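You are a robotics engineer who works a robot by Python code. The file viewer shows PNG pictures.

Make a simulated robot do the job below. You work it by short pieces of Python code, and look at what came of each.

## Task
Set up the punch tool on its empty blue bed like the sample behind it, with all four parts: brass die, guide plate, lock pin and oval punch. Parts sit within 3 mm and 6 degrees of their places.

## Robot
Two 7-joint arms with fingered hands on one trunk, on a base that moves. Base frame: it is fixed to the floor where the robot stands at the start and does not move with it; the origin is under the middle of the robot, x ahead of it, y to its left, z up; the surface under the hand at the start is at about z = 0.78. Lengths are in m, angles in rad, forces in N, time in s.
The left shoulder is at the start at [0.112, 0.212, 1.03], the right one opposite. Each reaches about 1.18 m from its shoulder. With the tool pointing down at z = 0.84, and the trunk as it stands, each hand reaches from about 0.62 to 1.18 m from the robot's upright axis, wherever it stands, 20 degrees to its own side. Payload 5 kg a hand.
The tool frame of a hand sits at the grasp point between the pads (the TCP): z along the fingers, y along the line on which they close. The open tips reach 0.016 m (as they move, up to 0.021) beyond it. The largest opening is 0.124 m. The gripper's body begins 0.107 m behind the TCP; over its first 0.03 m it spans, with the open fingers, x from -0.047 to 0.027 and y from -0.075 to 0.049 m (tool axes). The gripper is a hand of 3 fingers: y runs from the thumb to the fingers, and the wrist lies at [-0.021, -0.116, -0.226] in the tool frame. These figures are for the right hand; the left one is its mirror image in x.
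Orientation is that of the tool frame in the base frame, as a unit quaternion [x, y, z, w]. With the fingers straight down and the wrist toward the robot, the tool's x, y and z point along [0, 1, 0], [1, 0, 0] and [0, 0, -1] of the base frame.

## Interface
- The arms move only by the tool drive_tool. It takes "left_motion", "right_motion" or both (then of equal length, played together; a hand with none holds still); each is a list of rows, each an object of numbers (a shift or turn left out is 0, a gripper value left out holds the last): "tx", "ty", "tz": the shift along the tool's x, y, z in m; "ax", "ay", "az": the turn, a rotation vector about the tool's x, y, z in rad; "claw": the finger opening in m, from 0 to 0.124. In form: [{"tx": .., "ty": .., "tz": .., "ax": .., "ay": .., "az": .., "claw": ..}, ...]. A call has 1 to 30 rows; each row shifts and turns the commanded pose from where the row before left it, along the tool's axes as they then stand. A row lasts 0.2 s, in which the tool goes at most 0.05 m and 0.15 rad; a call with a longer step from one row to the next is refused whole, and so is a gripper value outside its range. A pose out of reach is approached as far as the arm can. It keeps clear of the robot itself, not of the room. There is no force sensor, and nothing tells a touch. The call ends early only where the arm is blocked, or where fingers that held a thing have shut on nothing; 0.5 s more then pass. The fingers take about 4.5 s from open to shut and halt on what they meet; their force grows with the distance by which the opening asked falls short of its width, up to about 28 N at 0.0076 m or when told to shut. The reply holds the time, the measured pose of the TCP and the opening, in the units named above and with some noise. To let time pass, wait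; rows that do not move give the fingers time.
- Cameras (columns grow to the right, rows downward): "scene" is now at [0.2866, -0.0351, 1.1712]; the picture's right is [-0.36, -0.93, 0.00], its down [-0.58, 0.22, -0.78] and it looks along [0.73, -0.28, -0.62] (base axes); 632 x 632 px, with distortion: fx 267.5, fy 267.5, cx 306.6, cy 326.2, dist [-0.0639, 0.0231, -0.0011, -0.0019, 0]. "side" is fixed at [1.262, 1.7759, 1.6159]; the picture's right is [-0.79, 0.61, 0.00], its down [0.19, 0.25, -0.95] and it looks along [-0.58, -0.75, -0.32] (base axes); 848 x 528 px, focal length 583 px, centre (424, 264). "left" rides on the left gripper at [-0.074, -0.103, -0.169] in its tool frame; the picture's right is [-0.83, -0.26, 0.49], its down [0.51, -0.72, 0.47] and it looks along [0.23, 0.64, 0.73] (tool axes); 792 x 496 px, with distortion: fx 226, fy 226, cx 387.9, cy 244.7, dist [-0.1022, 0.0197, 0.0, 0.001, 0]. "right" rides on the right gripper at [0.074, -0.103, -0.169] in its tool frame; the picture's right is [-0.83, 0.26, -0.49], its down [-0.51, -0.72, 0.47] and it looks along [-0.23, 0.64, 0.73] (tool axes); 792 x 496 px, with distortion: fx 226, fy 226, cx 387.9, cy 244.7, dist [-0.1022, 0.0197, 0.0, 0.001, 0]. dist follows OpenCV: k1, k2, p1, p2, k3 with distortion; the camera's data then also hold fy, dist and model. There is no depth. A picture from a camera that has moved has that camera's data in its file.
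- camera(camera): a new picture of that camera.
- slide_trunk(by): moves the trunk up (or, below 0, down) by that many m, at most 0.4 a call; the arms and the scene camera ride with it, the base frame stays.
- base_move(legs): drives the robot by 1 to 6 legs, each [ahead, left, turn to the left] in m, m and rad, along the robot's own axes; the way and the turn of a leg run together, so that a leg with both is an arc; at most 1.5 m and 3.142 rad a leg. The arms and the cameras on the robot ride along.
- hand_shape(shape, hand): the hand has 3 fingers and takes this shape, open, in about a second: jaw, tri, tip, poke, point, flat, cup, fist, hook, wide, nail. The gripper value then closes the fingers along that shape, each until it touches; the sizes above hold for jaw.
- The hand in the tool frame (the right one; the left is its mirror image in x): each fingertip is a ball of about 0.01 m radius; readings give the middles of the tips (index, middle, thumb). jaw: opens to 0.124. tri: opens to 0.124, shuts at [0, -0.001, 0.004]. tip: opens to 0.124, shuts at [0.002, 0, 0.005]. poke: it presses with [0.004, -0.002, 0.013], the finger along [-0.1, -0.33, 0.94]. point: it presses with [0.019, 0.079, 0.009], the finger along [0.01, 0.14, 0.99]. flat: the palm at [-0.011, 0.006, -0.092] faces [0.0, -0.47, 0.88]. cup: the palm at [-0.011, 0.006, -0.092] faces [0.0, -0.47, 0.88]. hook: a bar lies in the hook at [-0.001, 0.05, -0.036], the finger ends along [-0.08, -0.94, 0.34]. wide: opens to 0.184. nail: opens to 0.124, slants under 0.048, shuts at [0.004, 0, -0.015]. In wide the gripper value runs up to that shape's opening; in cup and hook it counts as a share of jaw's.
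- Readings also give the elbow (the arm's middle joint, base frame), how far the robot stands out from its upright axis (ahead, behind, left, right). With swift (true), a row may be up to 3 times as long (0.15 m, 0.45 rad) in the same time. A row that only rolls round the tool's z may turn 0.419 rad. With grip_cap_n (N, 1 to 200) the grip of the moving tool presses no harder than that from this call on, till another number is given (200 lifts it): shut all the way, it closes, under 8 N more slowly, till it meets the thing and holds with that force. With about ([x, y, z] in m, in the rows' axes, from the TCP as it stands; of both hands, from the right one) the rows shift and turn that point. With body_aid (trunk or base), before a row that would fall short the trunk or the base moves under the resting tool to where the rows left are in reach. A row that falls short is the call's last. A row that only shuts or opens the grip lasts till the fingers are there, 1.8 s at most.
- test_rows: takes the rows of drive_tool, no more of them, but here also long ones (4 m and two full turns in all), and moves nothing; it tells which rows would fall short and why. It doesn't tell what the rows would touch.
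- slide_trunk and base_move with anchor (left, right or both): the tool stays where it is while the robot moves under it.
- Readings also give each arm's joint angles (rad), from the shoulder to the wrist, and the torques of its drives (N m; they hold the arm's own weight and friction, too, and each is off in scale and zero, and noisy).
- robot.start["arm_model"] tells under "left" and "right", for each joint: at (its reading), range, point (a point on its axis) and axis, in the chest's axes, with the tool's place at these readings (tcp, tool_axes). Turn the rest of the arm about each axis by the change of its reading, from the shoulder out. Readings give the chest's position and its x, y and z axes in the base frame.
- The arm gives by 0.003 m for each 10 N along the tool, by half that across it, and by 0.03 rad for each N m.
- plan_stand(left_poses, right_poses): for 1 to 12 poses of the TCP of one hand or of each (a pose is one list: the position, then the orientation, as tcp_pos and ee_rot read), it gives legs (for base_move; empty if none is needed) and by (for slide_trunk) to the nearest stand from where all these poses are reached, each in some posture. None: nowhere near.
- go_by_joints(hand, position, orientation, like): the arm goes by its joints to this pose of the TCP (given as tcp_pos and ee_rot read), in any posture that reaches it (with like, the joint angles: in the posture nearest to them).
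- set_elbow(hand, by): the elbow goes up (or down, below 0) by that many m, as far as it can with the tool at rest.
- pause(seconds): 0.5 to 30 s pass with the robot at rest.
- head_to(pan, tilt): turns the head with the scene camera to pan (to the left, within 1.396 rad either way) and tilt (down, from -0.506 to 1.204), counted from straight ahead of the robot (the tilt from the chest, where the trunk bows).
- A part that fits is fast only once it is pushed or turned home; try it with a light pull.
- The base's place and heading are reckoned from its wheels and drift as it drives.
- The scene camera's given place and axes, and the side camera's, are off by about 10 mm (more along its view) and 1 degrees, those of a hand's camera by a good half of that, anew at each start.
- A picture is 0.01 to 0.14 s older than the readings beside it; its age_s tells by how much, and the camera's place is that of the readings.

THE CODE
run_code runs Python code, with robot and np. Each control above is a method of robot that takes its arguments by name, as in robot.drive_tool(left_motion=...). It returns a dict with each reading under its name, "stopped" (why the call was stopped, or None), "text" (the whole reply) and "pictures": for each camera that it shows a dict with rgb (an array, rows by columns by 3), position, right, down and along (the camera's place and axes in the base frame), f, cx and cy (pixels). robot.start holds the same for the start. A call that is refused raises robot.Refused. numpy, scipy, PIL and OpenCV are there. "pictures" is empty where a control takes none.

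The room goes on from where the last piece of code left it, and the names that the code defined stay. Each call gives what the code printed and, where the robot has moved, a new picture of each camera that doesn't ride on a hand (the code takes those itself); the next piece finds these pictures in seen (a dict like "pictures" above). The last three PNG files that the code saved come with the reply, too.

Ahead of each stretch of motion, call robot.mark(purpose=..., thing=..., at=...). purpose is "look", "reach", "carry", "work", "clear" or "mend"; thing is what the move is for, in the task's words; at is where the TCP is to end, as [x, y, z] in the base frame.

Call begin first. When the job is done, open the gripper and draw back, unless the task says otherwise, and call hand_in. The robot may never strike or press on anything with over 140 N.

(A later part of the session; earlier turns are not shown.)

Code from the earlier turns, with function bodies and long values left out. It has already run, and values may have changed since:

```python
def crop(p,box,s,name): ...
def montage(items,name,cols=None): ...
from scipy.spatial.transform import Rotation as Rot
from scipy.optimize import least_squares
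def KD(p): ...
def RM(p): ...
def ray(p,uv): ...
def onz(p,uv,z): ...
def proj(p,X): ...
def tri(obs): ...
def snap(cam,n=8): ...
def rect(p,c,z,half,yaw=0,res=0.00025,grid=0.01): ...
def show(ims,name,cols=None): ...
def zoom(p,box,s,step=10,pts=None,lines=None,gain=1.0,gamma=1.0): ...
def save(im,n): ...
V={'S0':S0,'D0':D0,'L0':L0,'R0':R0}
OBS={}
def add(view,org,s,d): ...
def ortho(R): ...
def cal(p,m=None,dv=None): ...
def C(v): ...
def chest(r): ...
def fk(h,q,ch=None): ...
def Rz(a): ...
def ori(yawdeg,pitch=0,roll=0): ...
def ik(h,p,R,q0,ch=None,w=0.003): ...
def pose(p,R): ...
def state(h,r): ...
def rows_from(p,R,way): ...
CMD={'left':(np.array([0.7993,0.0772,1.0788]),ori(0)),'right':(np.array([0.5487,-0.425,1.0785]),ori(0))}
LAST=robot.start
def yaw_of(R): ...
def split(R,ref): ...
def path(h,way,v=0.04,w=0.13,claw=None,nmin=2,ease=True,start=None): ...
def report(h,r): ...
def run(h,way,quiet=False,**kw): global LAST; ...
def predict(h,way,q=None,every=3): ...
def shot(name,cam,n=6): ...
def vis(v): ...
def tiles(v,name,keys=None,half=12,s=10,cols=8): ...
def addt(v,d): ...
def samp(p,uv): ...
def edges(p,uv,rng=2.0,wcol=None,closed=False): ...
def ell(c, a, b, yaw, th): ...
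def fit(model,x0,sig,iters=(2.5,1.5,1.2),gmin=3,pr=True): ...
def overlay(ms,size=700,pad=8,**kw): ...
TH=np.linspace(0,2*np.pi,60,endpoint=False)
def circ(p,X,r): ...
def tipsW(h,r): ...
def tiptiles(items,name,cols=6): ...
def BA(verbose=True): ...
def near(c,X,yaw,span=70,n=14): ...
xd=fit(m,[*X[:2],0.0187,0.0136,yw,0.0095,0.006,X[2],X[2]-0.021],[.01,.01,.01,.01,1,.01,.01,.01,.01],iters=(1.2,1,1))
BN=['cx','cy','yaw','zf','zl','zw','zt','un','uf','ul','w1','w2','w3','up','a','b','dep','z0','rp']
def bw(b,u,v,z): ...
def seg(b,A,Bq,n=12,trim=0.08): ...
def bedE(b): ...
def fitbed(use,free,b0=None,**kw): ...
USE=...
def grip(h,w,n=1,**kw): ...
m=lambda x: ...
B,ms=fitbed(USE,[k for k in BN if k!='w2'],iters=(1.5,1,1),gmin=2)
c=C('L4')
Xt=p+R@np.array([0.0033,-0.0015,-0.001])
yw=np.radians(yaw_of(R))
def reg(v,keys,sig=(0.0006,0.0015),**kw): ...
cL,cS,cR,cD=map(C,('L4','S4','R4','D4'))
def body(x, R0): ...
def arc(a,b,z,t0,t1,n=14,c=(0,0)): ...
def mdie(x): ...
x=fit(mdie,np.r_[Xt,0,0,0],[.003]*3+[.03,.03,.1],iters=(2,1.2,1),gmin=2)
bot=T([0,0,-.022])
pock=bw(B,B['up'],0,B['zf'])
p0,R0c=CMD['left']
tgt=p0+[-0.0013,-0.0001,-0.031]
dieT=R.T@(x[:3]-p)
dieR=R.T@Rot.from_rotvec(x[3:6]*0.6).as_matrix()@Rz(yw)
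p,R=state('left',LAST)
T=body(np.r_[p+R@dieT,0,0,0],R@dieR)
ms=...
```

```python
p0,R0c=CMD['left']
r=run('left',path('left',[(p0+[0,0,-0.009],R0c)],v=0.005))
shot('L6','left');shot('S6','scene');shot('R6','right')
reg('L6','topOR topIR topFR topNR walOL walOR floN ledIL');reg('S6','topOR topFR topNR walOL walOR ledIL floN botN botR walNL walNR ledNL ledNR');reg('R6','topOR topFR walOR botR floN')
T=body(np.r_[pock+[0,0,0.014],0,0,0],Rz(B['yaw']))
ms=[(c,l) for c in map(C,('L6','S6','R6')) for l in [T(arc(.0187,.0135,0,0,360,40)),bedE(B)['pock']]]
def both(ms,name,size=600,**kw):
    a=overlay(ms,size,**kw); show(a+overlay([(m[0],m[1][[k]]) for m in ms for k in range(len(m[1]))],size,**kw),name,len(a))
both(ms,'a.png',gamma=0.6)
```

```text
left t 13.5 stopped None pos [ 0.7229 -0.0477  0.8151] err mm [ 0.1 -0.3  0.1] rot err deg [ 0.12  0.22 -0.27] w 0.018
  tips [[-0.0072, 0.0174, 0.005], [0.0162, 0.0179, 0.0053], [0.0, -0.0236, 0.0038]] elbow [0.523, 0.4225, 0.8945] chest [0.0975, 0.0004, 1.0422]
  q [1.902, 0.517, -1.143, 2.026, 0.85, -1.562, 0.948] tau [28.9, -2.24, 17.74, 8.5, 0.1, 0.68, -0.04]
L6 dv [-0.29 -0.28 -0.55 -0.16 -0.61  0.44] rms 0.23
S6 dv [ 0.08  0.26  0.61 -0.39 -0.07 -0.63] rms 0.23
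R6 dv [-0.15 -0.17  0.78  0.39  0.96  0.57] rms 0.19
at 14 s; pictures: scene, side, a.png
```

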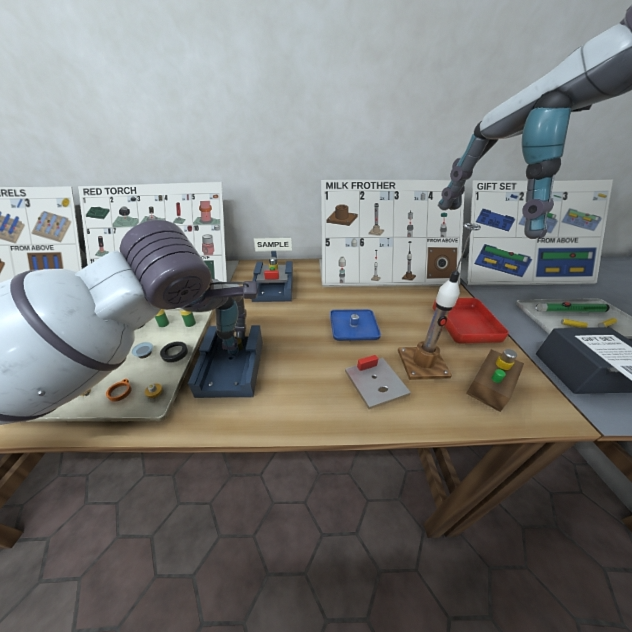

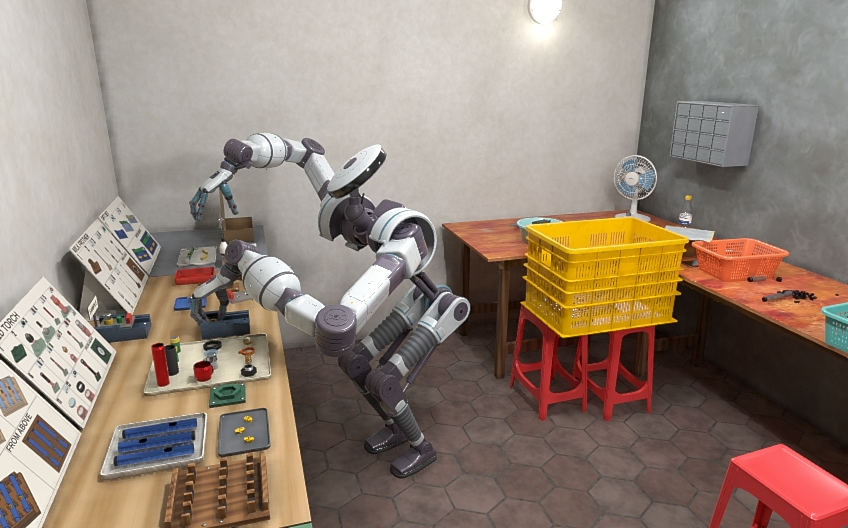

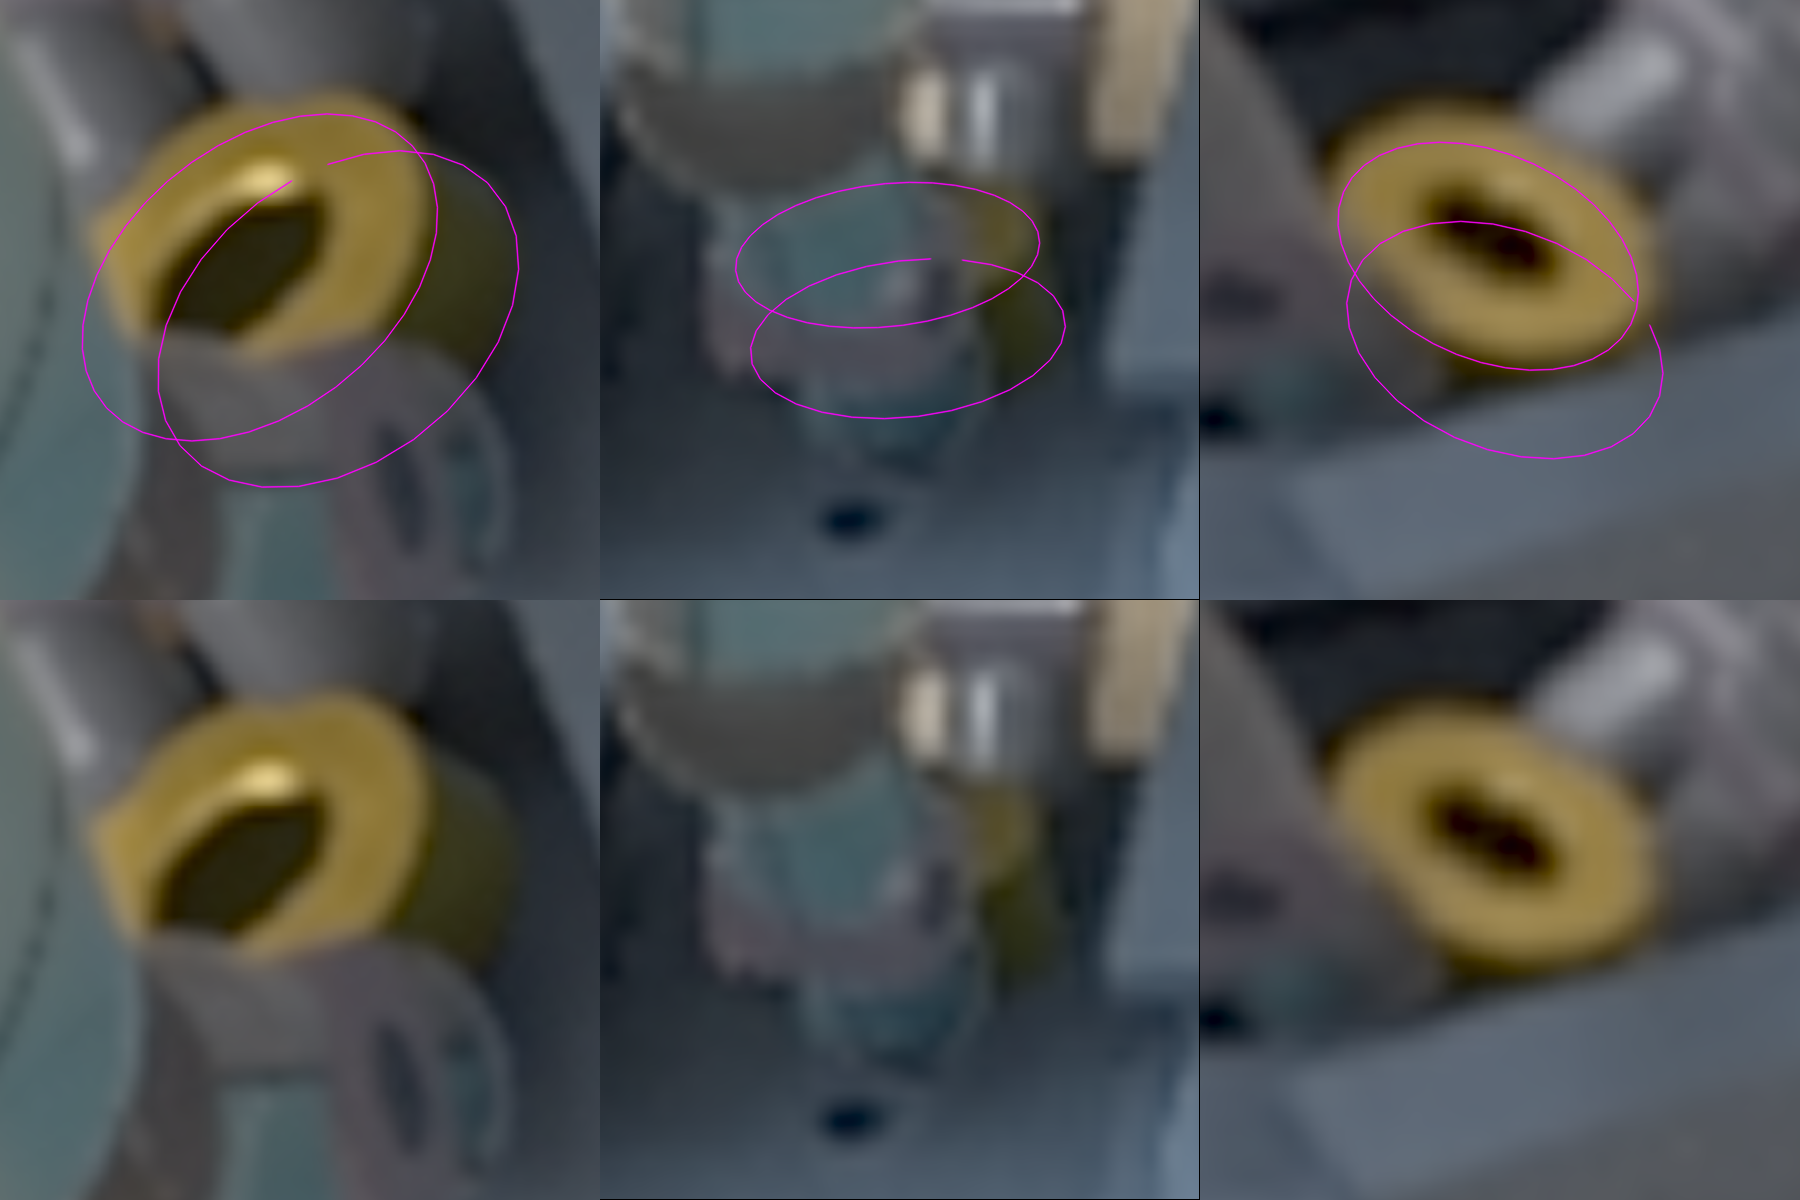

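```python
robot.mark(purpose='clear',thing='brass die',at=[0.72,-0.05,0.87])
r=grip('left',0.040)
shot('L7','left');shot('S7','scene');shot('R7','right')
reg('L7','topOR topIR topFR topNR walOL walOR floN ledIL');reg('S7','topOR topFR topNR walOL walOR ledIL floN botN botR walNL walNR ledNL ledNR');reg('R7','topOR topFR walOR botR floN')
ms=[(c,l) for c in map(C,('L7','S7','R7')) for l in [T(arc(.0187,.0135,0,0,360,40)),bedE(B)['pock']]]
both(ms,'a.png',gamma=0.6)
# plate model: origin pin hole on top face, u toward oval hole
PL=dict(un=-0.04,uf=0.056,w=0.0435,t=0.006,h0=-0.036,h1=-0.024,hw=0.02,hh=0.018,uo=0.032,a=0.0105,b=0.007,rp=0.005)
def ln(A,Bq,n=12,trim=0.1):
    t=np.linspace(trim,1-trim,n)[:,None]; return np.array(A)*(1-t)+np.array(Bq)*t
def plateE(d):
    g=type('o',(),d); E={}
    for nm,z in (('t',0),('b',-g.t)):
        E[nm+'L']=ln((g.un,g.w,z),(g.uf,g.w,z)); E[nm+'R']=ln((g.un,-g.w,z),(g.uf,-g.w,z)); E[nm+'F']=ln((g.uf,-g.w,z),(g.uf,g.w,z))
        E[nm+'NL']=ln((g.un,g.w,z),(g.un,0.028,z),5,0.15); E[nm+'NR']=ln((g.un,-g.w,z),(g.un,-0.028,z),5,0.15); E[nm+'N']=ln((g.un,-g.w,z),(g.un,g.w,z))
        E[nm+'FR']=ln((g.uf,-g.w,z),(g.uf,0,z),8)
    for nm,z in (('h',g.hh),('g',0)):
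        E[nm+'N']=ln((g.h0,-g.hw,z),(g.h0,g.hw,z),8,0.15);E[nm+'F']=ln((g.h1,-g.hw,z),(g.h1,g.hw,z),8,0.15)
        E[nm+'L']=ln((g.h0,g.hw,z),(g.h1,g.hw,z),3,0.3);E[nm+'R']=ln((g.h0,-g.hw,z),(g.h1,-g.hw,z),3,0.3)
    E['oval']=arc(g.a,g.b,-0.0005,0,345,24,(g.uo,0)); E['pin']=arc(g.rp,g.rp,-0.0005,0,330,12)
    return E
cS,cR,cL=C('S0'),C('R0'),C('L4'); pk=list(PL)
def mpl(x):
    T=body(np.r_[x[:3],0,0,0],Rz(x[3])); E=plateE(dict(zip(pk,x[4:])))
    return [(cS,T(E[k])) for k in 'tL tR tF tNR bR bF hN hF gF gR hL'.split()]+[(cR,T(E[k])) for k in 'tL tR tF tNR tNL hN hF gF hR hL oval pin'.split()]+[(cL,T(E[k][:3])) for k in 'tR bR'.split()]
xp=fit(mpl,[0.548,-0.2803,0.7885,np.radians(177.8)]+[PL[k] for k in pk],[.005]*3+[.1]+[.003]*len(pk),iters=(1.2,0.8,0.8),gmin=2)
PL=dict(zip(pk,xp[4:])); print({k:round(float(v),4) for k,v in PL.items()},np.degrees(xp[3]))
show(overlay(mpl(xp),700),'b.png')
```

```text
left t 15.8 stopped None pos [ 0.7234 -0.048   0.8148] err mm [ 0.6 -0.6 -0.2] rot err deg [ 0.12  0.22 -0.27] w 0.0395
  tips [[-0.0085, 0.0294, 0.0054], [0.0149, 0.0288, 0.0053], [0.0004, -0.0328, 0.0043]] elbow [0.5222, 0.4189, 0.8965] chest [0.0977, 0.0003, 1.0422]
  q [1.902, 0.517, -1.143, 2.025, 0.85, -1.562, 0.948] tau [29.15, -2.15, 17.12, 8.41, 0.05, 0.67, -0.1]
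L7 dv [-0.15 -1.53 -0.98 -0.31  0.01  0.27] rms 0.2
S7 dv [ 0.13  0.27  0.52 -0.63  0.11 -0.25] rms 0.22
R7 dv [-0.21 -0.13  0.84  0.35  0.77  0.45] rms 0.2
fit [ 0.5476 -0.2801  0.79    3.1056 -0.0398  0.0568  0.0438  0.008  -0.0352 -0.0229  0.019   0.0207  0.0317  0.0097  0.0062  0.0043] 
 sd [0.0002 0.0001 0.0002 0.002  0.0003 0.0002 0.0001 0.0003 0.0003 0.0003 0.0002 0.0003 0.0003 0.0002 0.0002 0.0002] rms px 0.18
{'un': -0.0398, 'uf': 0.0568, 'w': 0.0438, 't': 0.008, 'h0': -0.0352, 'h1': -0.0229, 'hw': 0.019, 'hh': 0.0207, 'uo': 0.0317, 'a': 0.0097, 'b': 0.0062, 'rp': 0.0043} 177.93941263299794
at 16 s; pictures: scene, side, a.png
```

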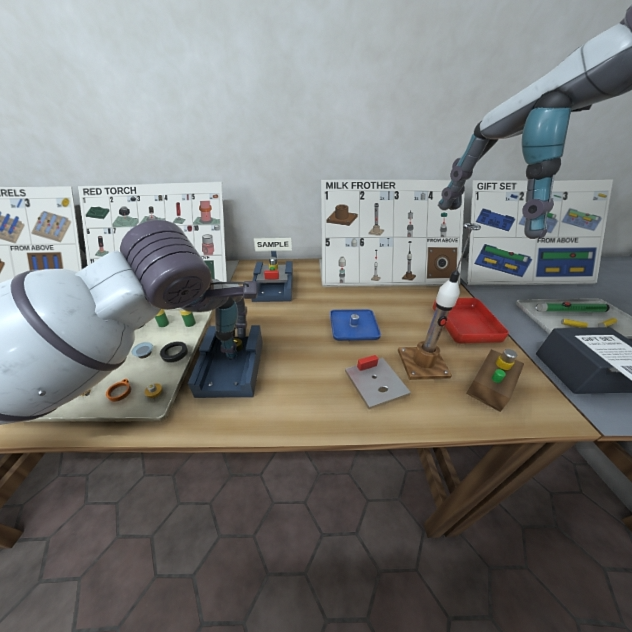

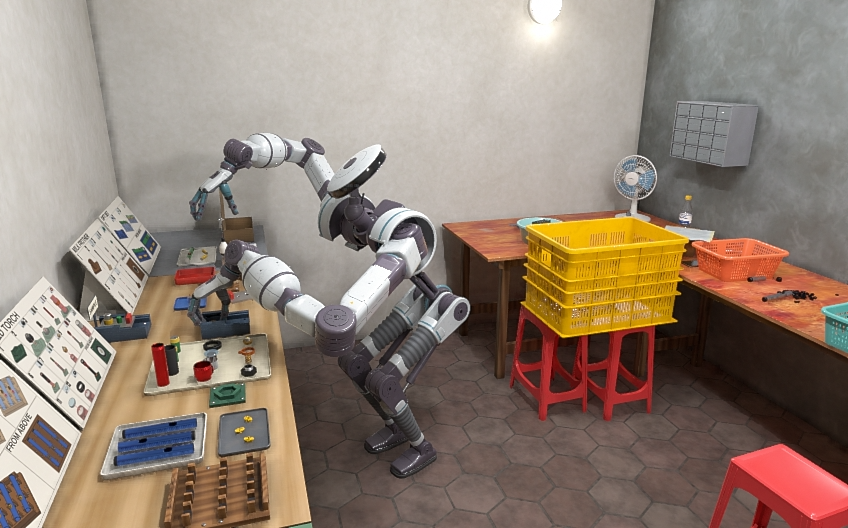

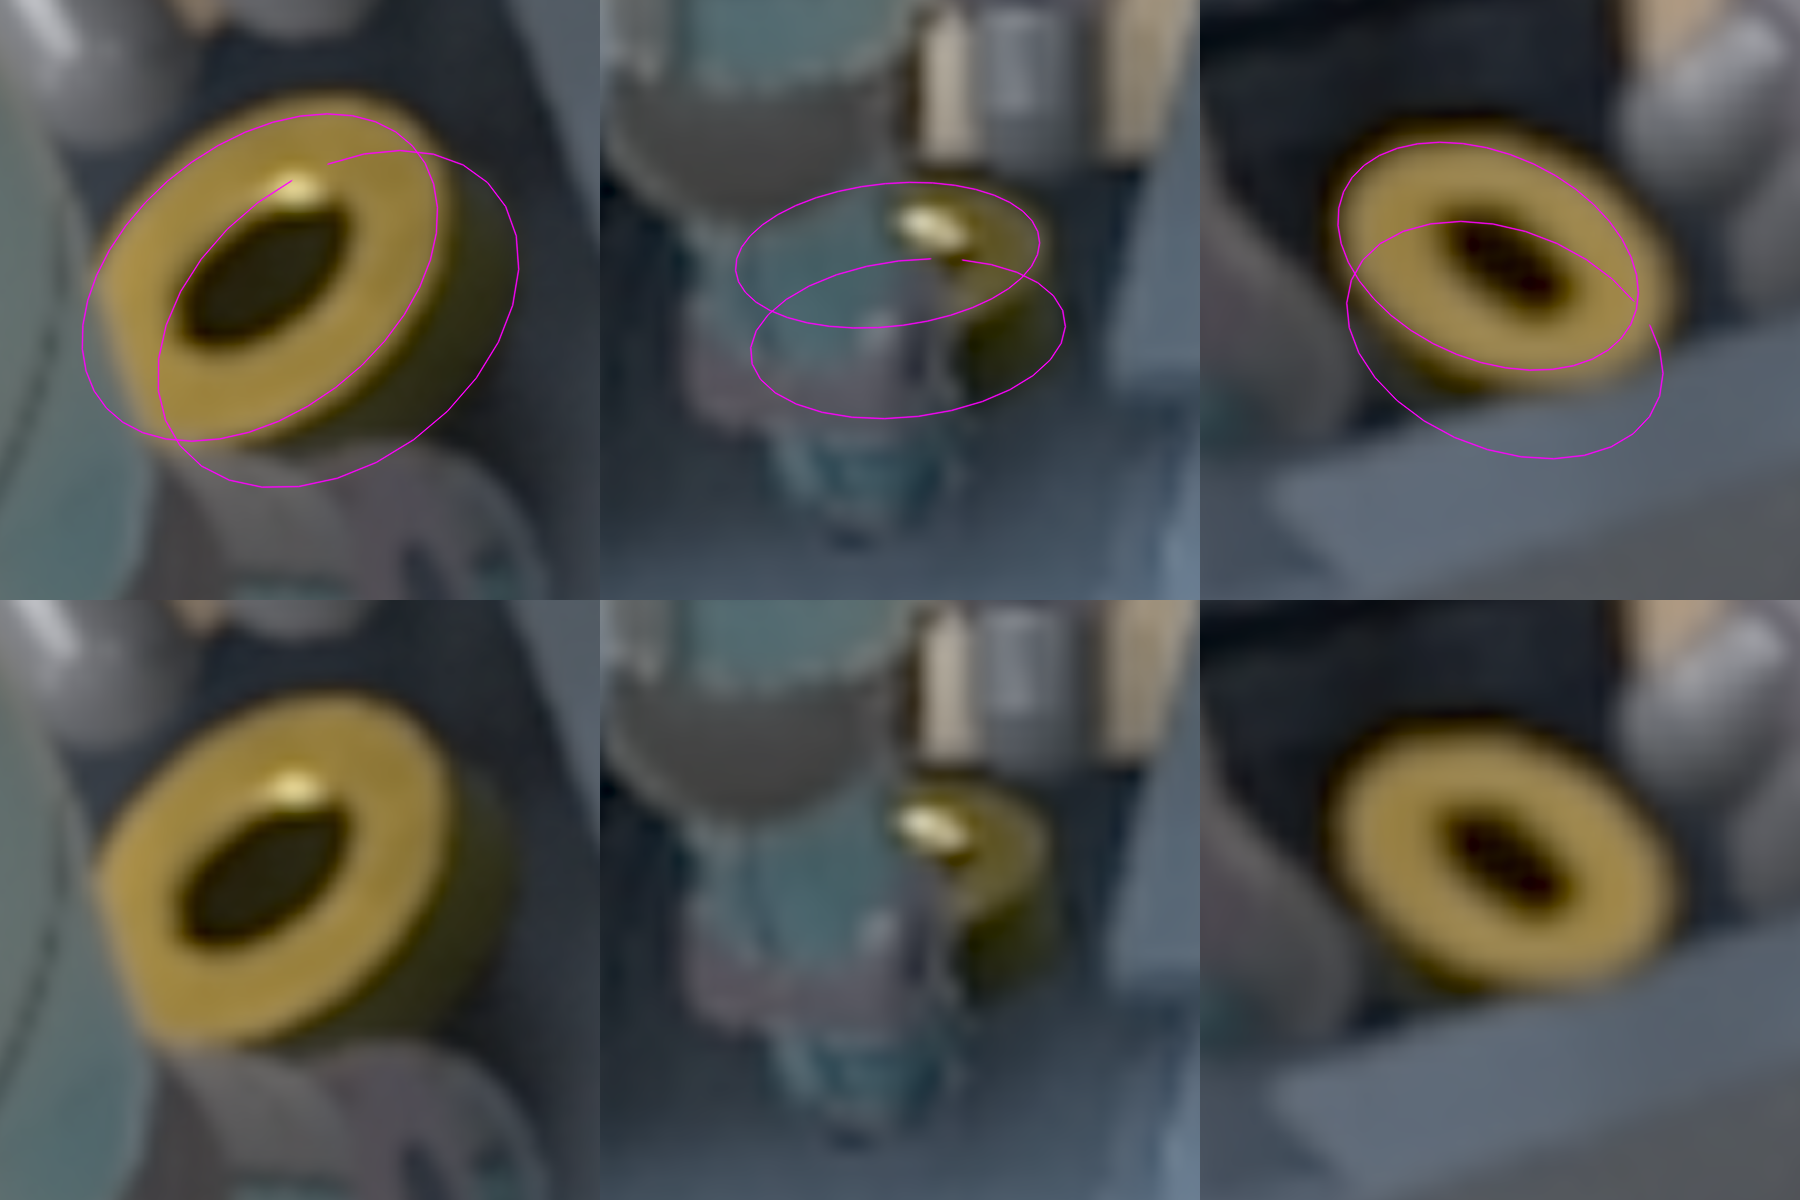

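```python
cL,cS,cR=map(C,('L7','S7','R7'))
def mdie(x):
    T=body(x,Rz(B['yaw']))
    return [(cL,T(arc(.0187+x[6],.0135+x[6],0,-235,25,40))),(cR,T(arc(.0187+x[7],.0135+x[7],0,-60,220,30))),(cS,T(arc(.0187+x[6],.0135+x[6],0,-100,-10,8)))]
x=fit(mdie,np.r_[pock+[0,0,.014],0,0,0,0,0],[.003]*3+[.03,.03,.1,.001,.001],iters=(2,1.2,1),gmin=2); print((x[:3]-pock)*1e3,np.degrees(x[3:6]))
Tp=body(np.r_[xp[:3],0,0,0],Rz(xp[3])); hc=Tp([-0.029,0,0]); YP=np.degrees(xp[3])-360; Rh=ori(YP)
pgp=hc-Rh@np.array([0.003,-0.001,0]); pgp[2]=0.8065; print(pgp)
p0,R0c=CMD['left']
W=path('left',[(p0+[0,0,0.04],R0c),([0.705,-0.075,0.89],ori(-45)),([0.65,-0.17,0.895],ori(-105)),([pgp[0]+0.012,pgp[1]+0.02,0.875],ori(YP+15)),([pgp[0],pgp[1],0.845],Rh)],w=0.145,claw=0.034)
print(len(W)); q=predict('left',W); print(fk('left',q)[2])
print(onz(C('S0'),[(100,446),(300,444),(500,438)],0.781)@[0.933,-0.36,0])
print(robot.test_rows(left_motion=rows_from(*CMD['left'],W+[(pgp,Rh)]))['text'])
```

```text
fit [ 0.7251 -0.0432  0.8122 -0.0138 -0.0117 -0.0023  0.0009  0.0011] 
 sd [0.0003 0.0002 0.0004 0.0129 0.0276 0.0347 0.0002 0.0002] rms px 0.19
[ 2.0731  0.1331 11.2756] [-0.7879 -0.6684 -0.1298]
[ 0.5757 -0.2781  0.8065]
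23
0 [ 0.723 -0.047  0.828] -21 q [ 1.92  0.52 -1.13  2.03  0.87 -1.58  0.95] elb [0.527 0.419 0.902] wr [0.622 0.014 1.054] 0.0
3 [ 0.712 -0.064  0.885] -36 q [ 1.98  0.5  -1.07  2.    1.05 -1.52  0.7 ] elb [0.537 0.414 0.929] wr [0.631 0.021 1.111] 0.0
6 [ 0.692 -0.098  0.892] -61 q [ 1.97  0.46 -1.04  1.93  1.27 -1.42  0.29] elb [0.543 0.397 0.924] wr [0.654 0.014 1.118] 0.0
9 [ 0.669 -0.138  0.895] -85 q [ 1.96  0.37 -1.02  1.83  1.48 -1.42 -0.12] elb [0.558 0.354 0.918] wr [ 0.68 -0.02  1.12] 0.0
12 [ 0.646 -0.176  0.895] -109 q [ 1.97  0.24 -1.02  1.7   1.67 -1.52 -0.51] elb [0.572 0.296 0.916] wr [ 0.704 -0.074  1.12 ] 0.0
15 [ 0.621 -0.211  0.891] -133 q [ 1.98  0.1  -1.03  1.56  1.8  -1.67 -0.86] elb [0.58  0.231 0.919] wr [ 0.716 -0.142  1.116] 0.0
18 [ 0.596 -0.245  0.881] -158 q [ 2.   -0.04 -1.07  1.43  1.88 -1.84 -1.19] elb [0.579 0.162 0.927] wr [ 0.712 -0.221  1.106] 0.0
21 [ 0.578 -0.275  0.852] -179 q [ 2.   -0.16 -1.14  1.32  1.89 -1.99 -1.5 ] elb [0.57  0.104 0.928] wr [ 0.694 -0.295  1.077] 0.0
22 [ 0.576 -0.278  0.845] 178 q [ 2.   -0.17 -1.15  1.3   1.88 -2.01 -1.54] elb [0.568 0.097 0.928] wr [ 0.691 -0.304  1.07 ] 0.0
[[ 0.1132  0.1283  1.0294]
 [ 0.1132  0.2121  1.0294]
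 [ 0.2501  0.1874  0.9941]
 [ 0.5678  0.0975  0.9273]
 [ 0.6299 -0.0292  0.9644]
 [ 0.6908 -0.3035  1.0702]
 [ 0.6576 -0.3023  1.0262]]
[0.4812 0.4834 0.4819]
every row is in reach
left fingertips at the last pose, as now bent (base frame): [[0.548, -0.269, 0.802], [0.547, -0.292, 0.802], [0.61, -0.279, 0.803]]
at 16 s; pictures: scene, side
```

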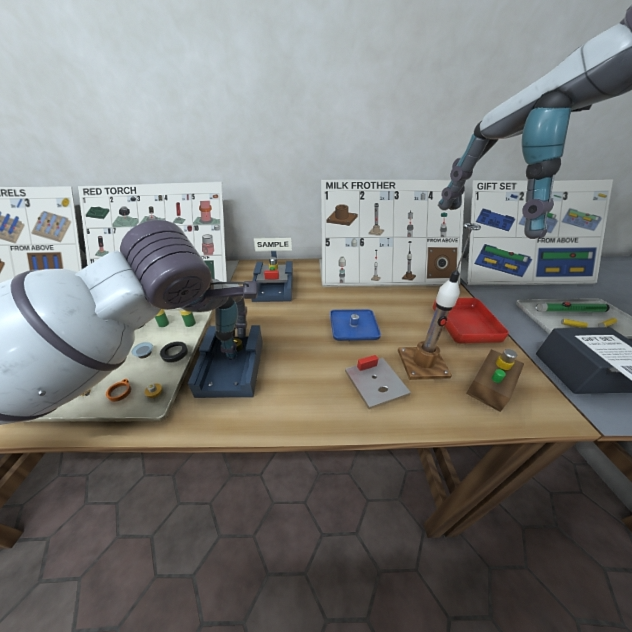

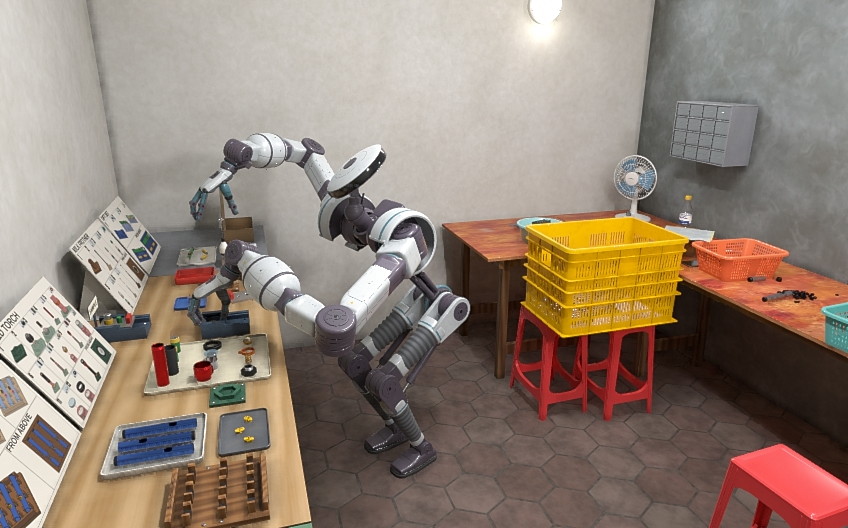

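```python
robot.mark(purpose='reach',thing='guide plate',at=list(map(float,pgp)))
r=run('left',W)
shot('L8','left');shot('S8','scene');shot('R8','right');shot('D8','side')
save(zoom(V['L8'],(0,0,792,496),2.4,50,pts=vis('L8').values(),lines=[proj(C('L8'),Tp(e)) for e in plateE(PL).values()]),'a.png')
tiles('L8','c.png')
```

```text
left t 20.9 stopped None pos [ 0.5761 -0.2796  0.8457] err mm [ 0.4 -1.5  0.7] rot err deg [-0.24 -0.08  0.12] w 0.0323
  tips [[-0.0087, 0.0259, 0.0042], [0.0147, 0.0264, 0.005], [-0.0006, -0.0278, 0.0046]] elbow [0.5869, 0.1272, 1.0491] chest [0.097, 0.0004, 1.0432]
  q [2.281, -0.105, -1.522, 1.3, 2.229, -1.728, -1.7] tau [32.68, -1.9, 19.48, 5.33, 1.51, -0.14, 0.01]
at 21 s; pictures: scene, side, a.png, c.png
```

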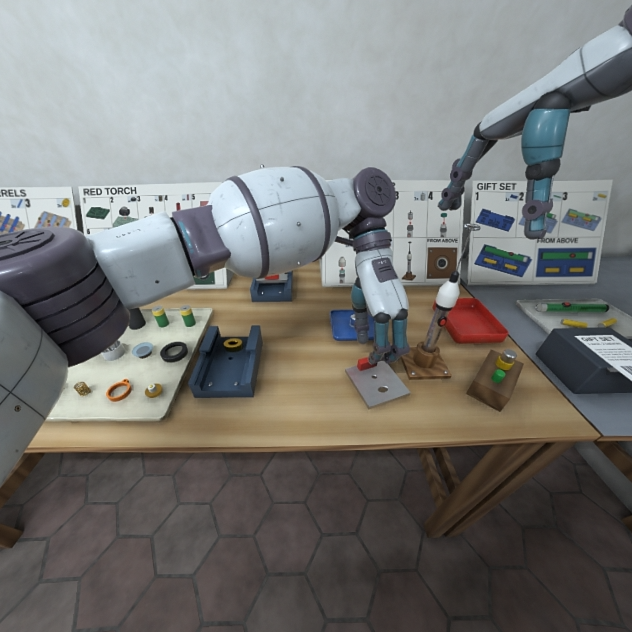

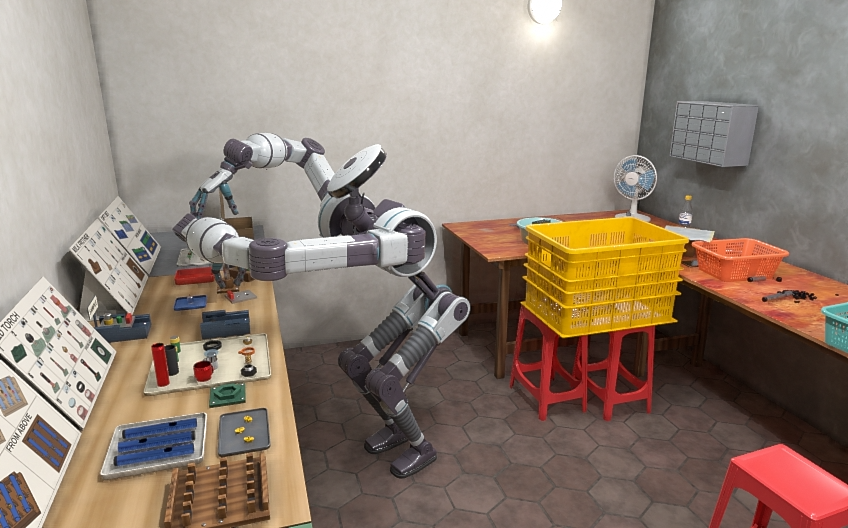

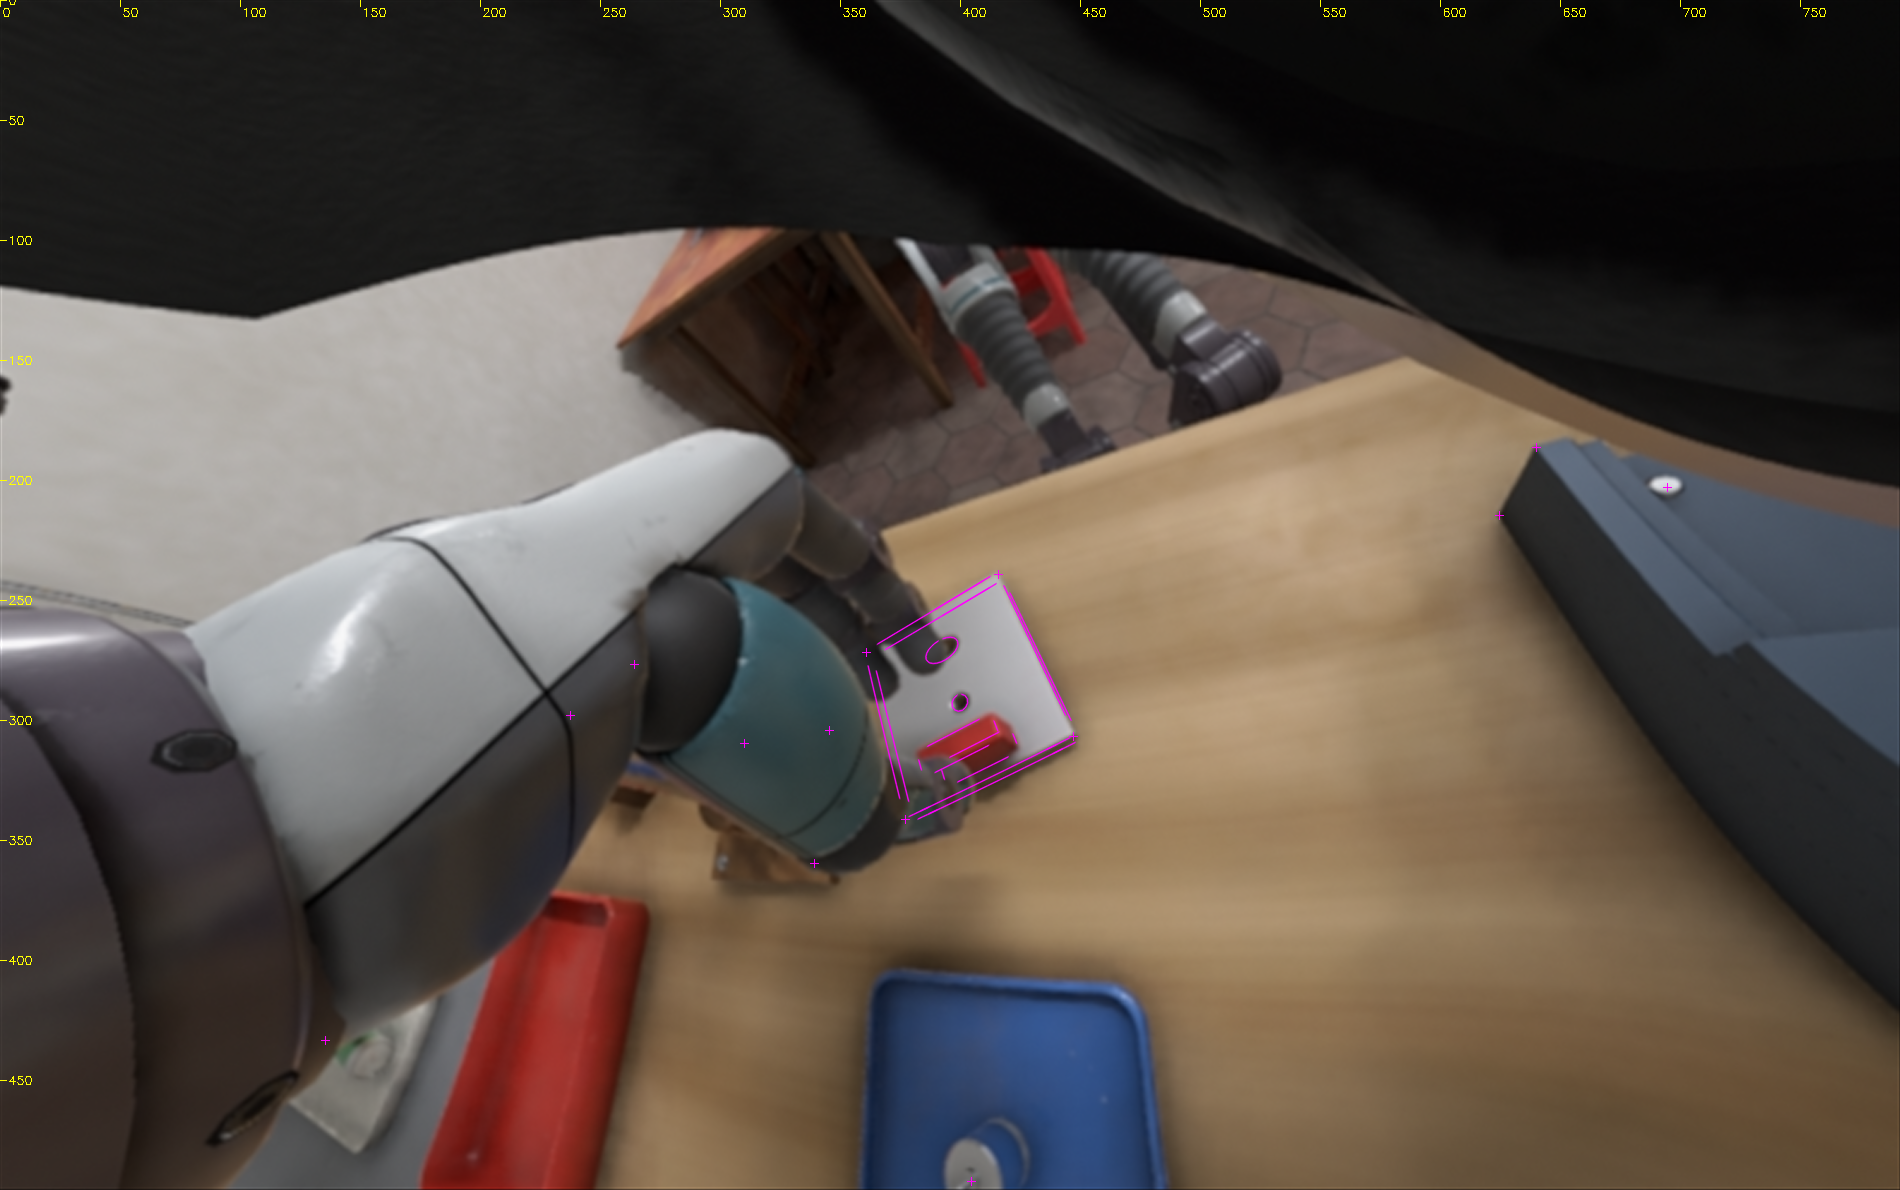

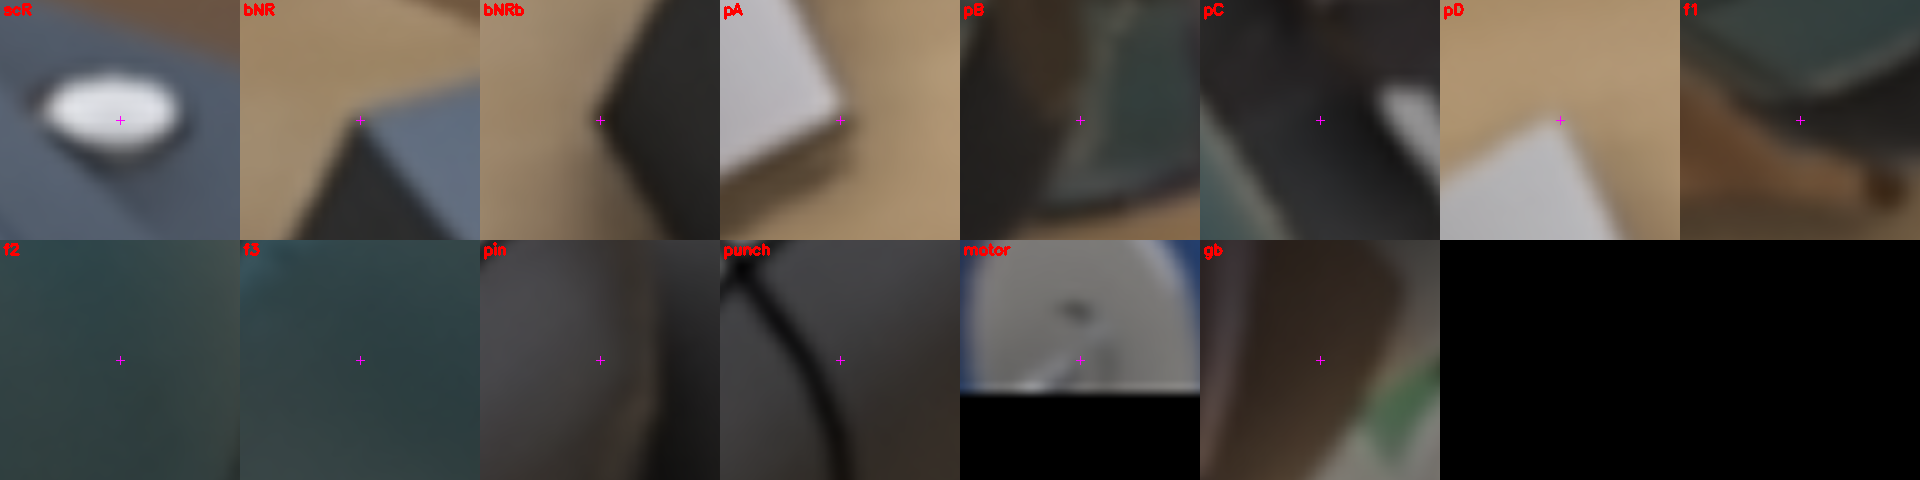

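```python
addt('L8',dict(scR=(112,111),bNR=(356,112),bNRb=(590,117),pA=(845,110),pD=(1556,110)))
BA(['ph','bNRb','pA','pin'])
B,ms=fitbed(USE,[k for k in BN if k!='w2'],iters=(1.5,1,1),gmin=2,pr=False); pock=bw(B,B['up'],0,B['zf'])
print({k:round(float(v),4) for k,v in B.items()},np.degrees(B['yaw']))
cS,cR,cL=C('S0'),C('R0'),C('L8')
def mpl(x):
    T=body(np.r_[x[:3],0,0,0],Rz(x[3])); E=plateE(dict(zip(pk,x[4:])))
    return [(cS,T(E[k])) for k in 'tL tR tF tNR bR bF hN hF gF gR hL'.split()]+[(cR,T(E[k])) for k in 'tL tR tF tNR tNL hN hF gF hR hL oval pin'.split()]+[(cL,T(E[k])) for k in 'tR tNR tFR gR hR pin'.split()]
xp=fit(mpl,xp,[.005]*3+[.1]+[.003]*len(pk),iters=(1.2,0.8,0.8),gmin=2)
PL=dict(zip(pk,xp[4:])); show(overlay(mpl(xp),600),'b.png')
reg('S8',USE['S0'].replace('pock pockF',''));reg('R8','topOR topFR walOR botR floN')
T=body(np.r_[pock+[0,0,0.0135],0,0,0],Rz(B['yaw']))
both([(c,l) for c in map(C,('S8','R8')) for l in [T(arc(.0187,.0135,0,0,360,40)),bedE(B)['pock']]],'a.png',gamma=0.8)
```

```text
scene [ 0.0027 -0.0062 -0.0148  0.0014  0.007   0.0169] [0.0007 0.001  0.0007 0.0019 0.0012 0.0012]
side [-0.002   0.0075  0.007   0.0015  0.0097  0.0014] [0.0027 0.0026 0.0025 0.0011 0.0012 0.0021]
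left [-0.0004 -0.0059  0.0063 -0.0021  0.0033  0.001 ] [0.0004 0.0005 0.0005 0.0016 0.0012 0.0011]
right [0.0012 0.0005 0.0072 0.0045 0.0037 0.0065] [0.0009 0.0007 0.0008 0.0015 0.0018 0.0014]
S0 rms 0.24 [ 0.   0.   0.  -0.4  0.2 -0.2] []
D0 rms 0.3 [-0. -0. -0.  0. -0.  0.] [('blk', array([-1.2, -0.2])), ('bFL', array([-0.2,  1.2]))]
L0 rms 0.19 [ 0.3 -0.  -0.1 -0.4  0.9 -0.1] []
R0 rms 0.21 [0.  0.  0.  0.1 0.1 0.1] []
L1 rms 0.12 [-0.2  0.3  0.1 -1.1 -0.8  0.2] []
L2 rms 0.28 [ 0.1 -0.3  0.1  0.7  0.2 -0. ] []
L4 rms 0.24 [-0.2  0.   0.   0.8 -0.5 -0.1] []
L8 rms 0.15 [-0.   0.  -0.1 -0.   0.2  0. ] []
ph [ 0.6927 -0.0317  0.8009] [0.0004 0.0004 0.001 ]
bNRb [ 0.596  -0.0537  0.7819] [0.0003 0.0004 0.0009]
pA [ 0.5885 -0.238   0.7893] [0.0004 0.0004 0.0008]
pin [ 0.4347 -0.4593  0.8381] [0.0006 0.0009 0.0012]
{'cx': 0.6928, 'cy': -0.0317, 'yaw': -0.3678, 'zf': 0.8011, 'zl': 0.8155, 'zw': 0.822, 'zt': 0.8319, 'un': -0.0825, 'uf': 0.0675, 'ul': -0.0077, 'w1': 0.0361, 'w2': 0.0445, 'w3': 0.055, 'up': 0.0321, 'a': 0.0197, 'b': 0.0147, 'dep': 0.0089, 'z0': 0.7815, 'rp': 0.0043} -21.070963334101233
fit [ 0.5476 -0.2799  0.7899  3.1025 -0.0396  0.057   0.0437  0.0076 -0.0348 -0.0226  0.0192  0.0207  0.0321  0.0097  0.0062  0.0044] 
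 sd [0.0002 0.0001 0.0001 0.0019 0.0002 0.0002 0.0001 0.0003 0.0003 0.0002 0.0002 0.0003 0.0002 0.0002 0.0002 0.0001] rms px 0.2
S8 dv [ 0.11  0.28  0.24 -0.25  0.24 -0.07] rms 0.23
R8 dv [-0.13 -0.14  0.73  0.27  0.99  0.42] rms 0.17
at 21 s; pictures: b.png, a.png
```

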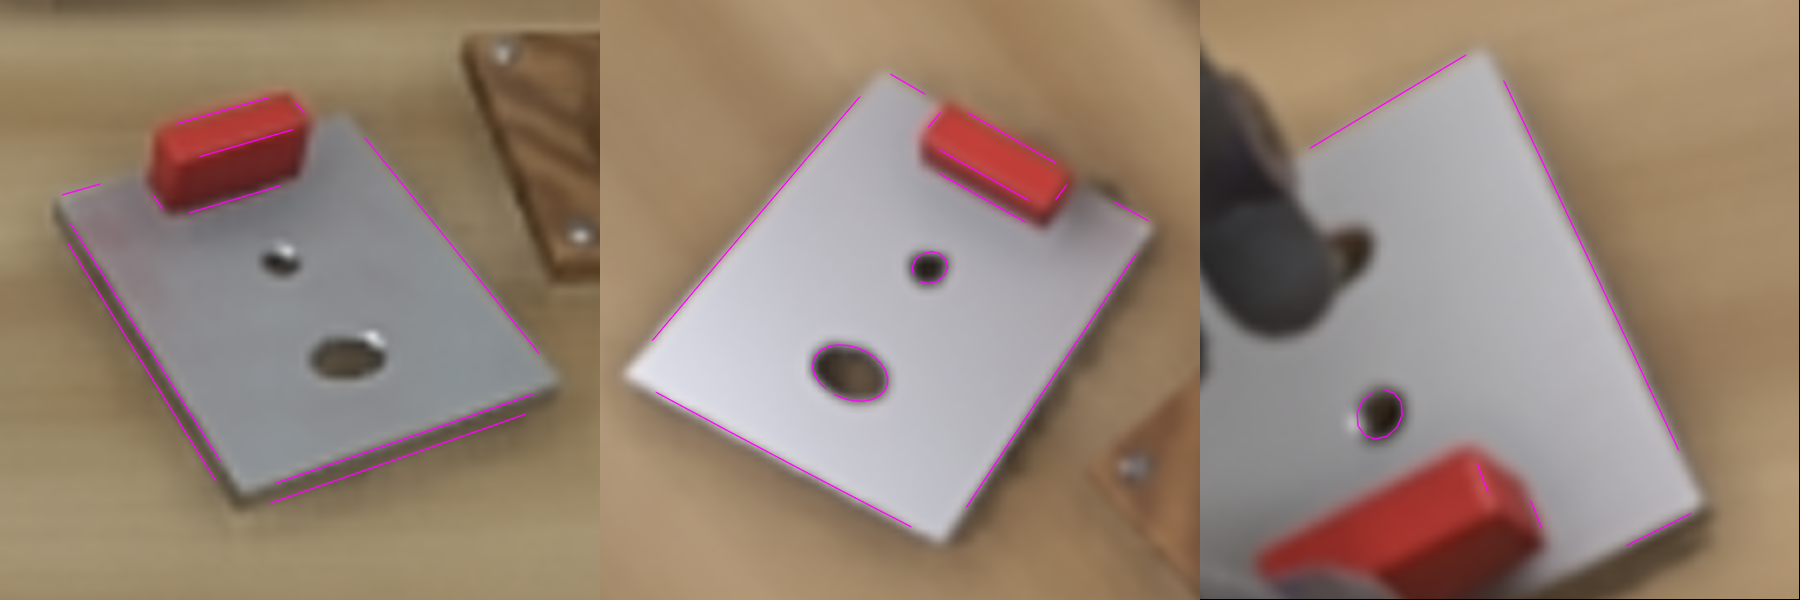

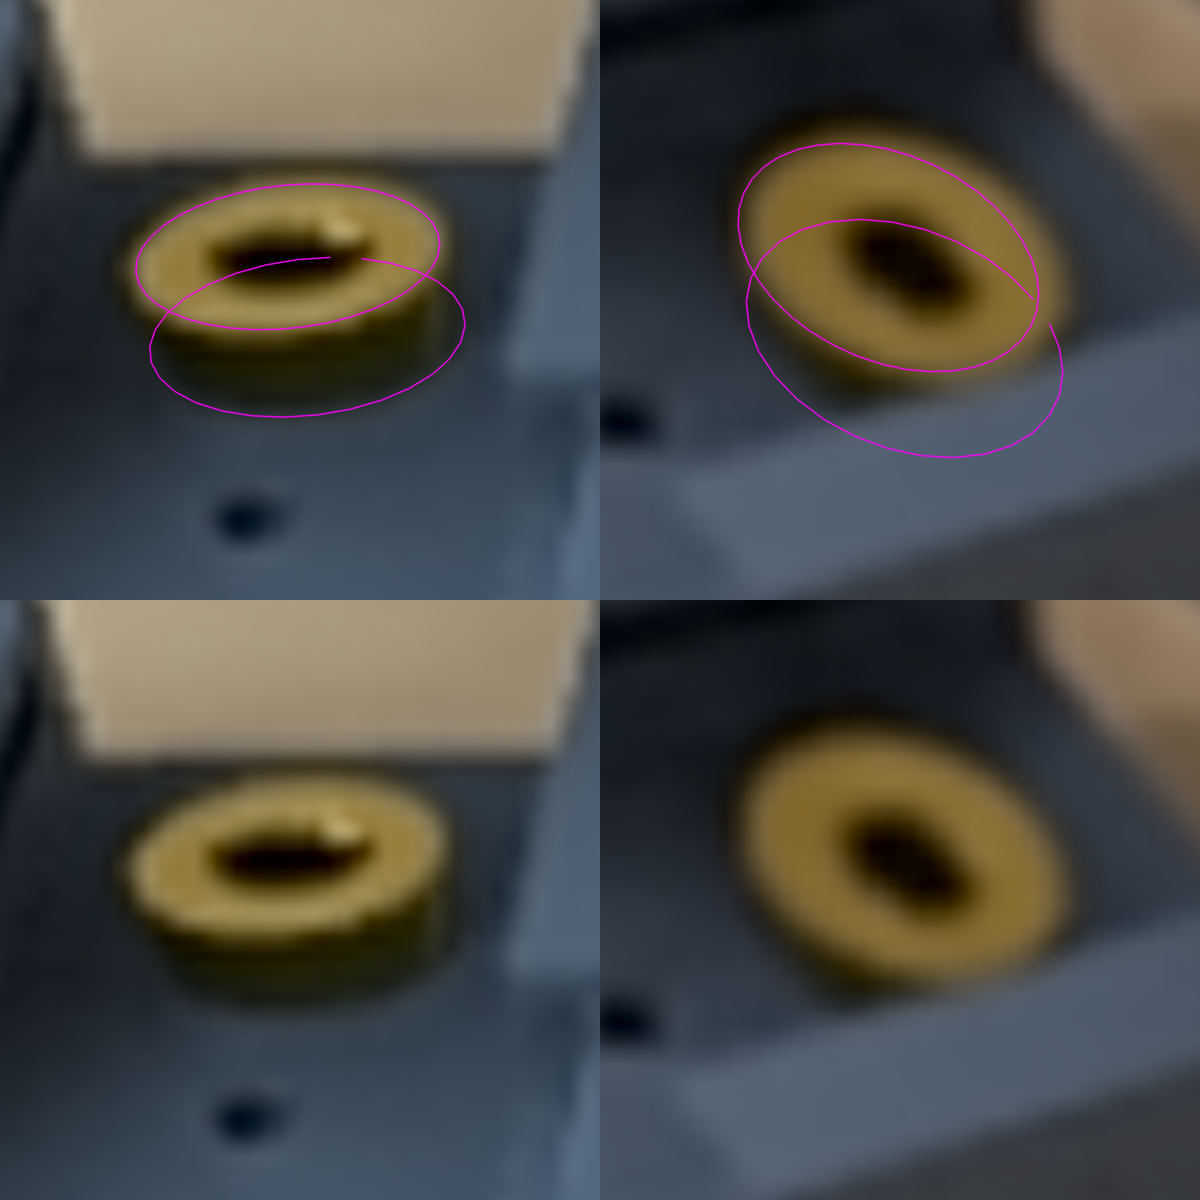

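```python
Tp=body(np.r_[xp[:3],0,0,0],Rz(xp[3])); hc=Tp([-0.0287,0,0]); YP=np.degrees(xp[3])-360; Rh=ori(YP)
pgp=hc-Rh@np.array([0.002,-0.001,0])+[-0.0004,0.001,0]; pgp[2]=0.806
r=run('left',path('left',[(pgp+[0,0,0.02],Rh),(pgp,Rh)],v=0.018))
assert not r['stopped']
r=grip('left',0.0,2,grip_cap_n=200)
shot('L9','left');shot('S9','scene');shot('R9','right')
both([(c,Tp(e)) for c in map(C,('L9','S9','R9')) for k,e in plateE(PL).items() if k[0] in 'thop'],'a.png')
```

```text
left t 22.3 stopped None pos [ 0.5749 -0.2782  0.8068] err mm [-0.1 -0.2  0.8] rot err deg [-0.16  0.    0.29] w 0.0323
  tips [[-0.0087, 0.0259, 0.0042], [0.0147, 0.0264, 0.005], [-0.0006, -0.0278, 0.0046]] elbow [0.5815, 0.1288, 1.0271] chest [0.097, -0.0009, 1.0424]
  q [2.241, -0.101, -1.553, 1.309, 2.194, -1.698, -1.719] tau [32.51, -2.54, 19.21, 5.46, 1.58, -0.18, -0.08]
left t 24.5 stopped None pos [ 0.5751 -0.2782  0.8064] err mm [ 0.1 -0.2  0.4] rot err deg [-0.16  0.    0.29] w 0.0102
  tips [[-0.0074, 0.0117, 0.0036], [0.0147, 0.0117, 0.0039], [0.0, -0.0149, 0.002]] elbow [0.5845, 0.128, 1.0259] chest [0.0969, -0.0009, 1.0424]
  q [2.241, -0.101, -1.552, 1.307, 2.194, -1.698, -1.721] tau [32.44, -2.87, 19.98, 5.29, 1.67, -0.11, -0.02]
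at 25 s; pictures: scene, side, a.png
```

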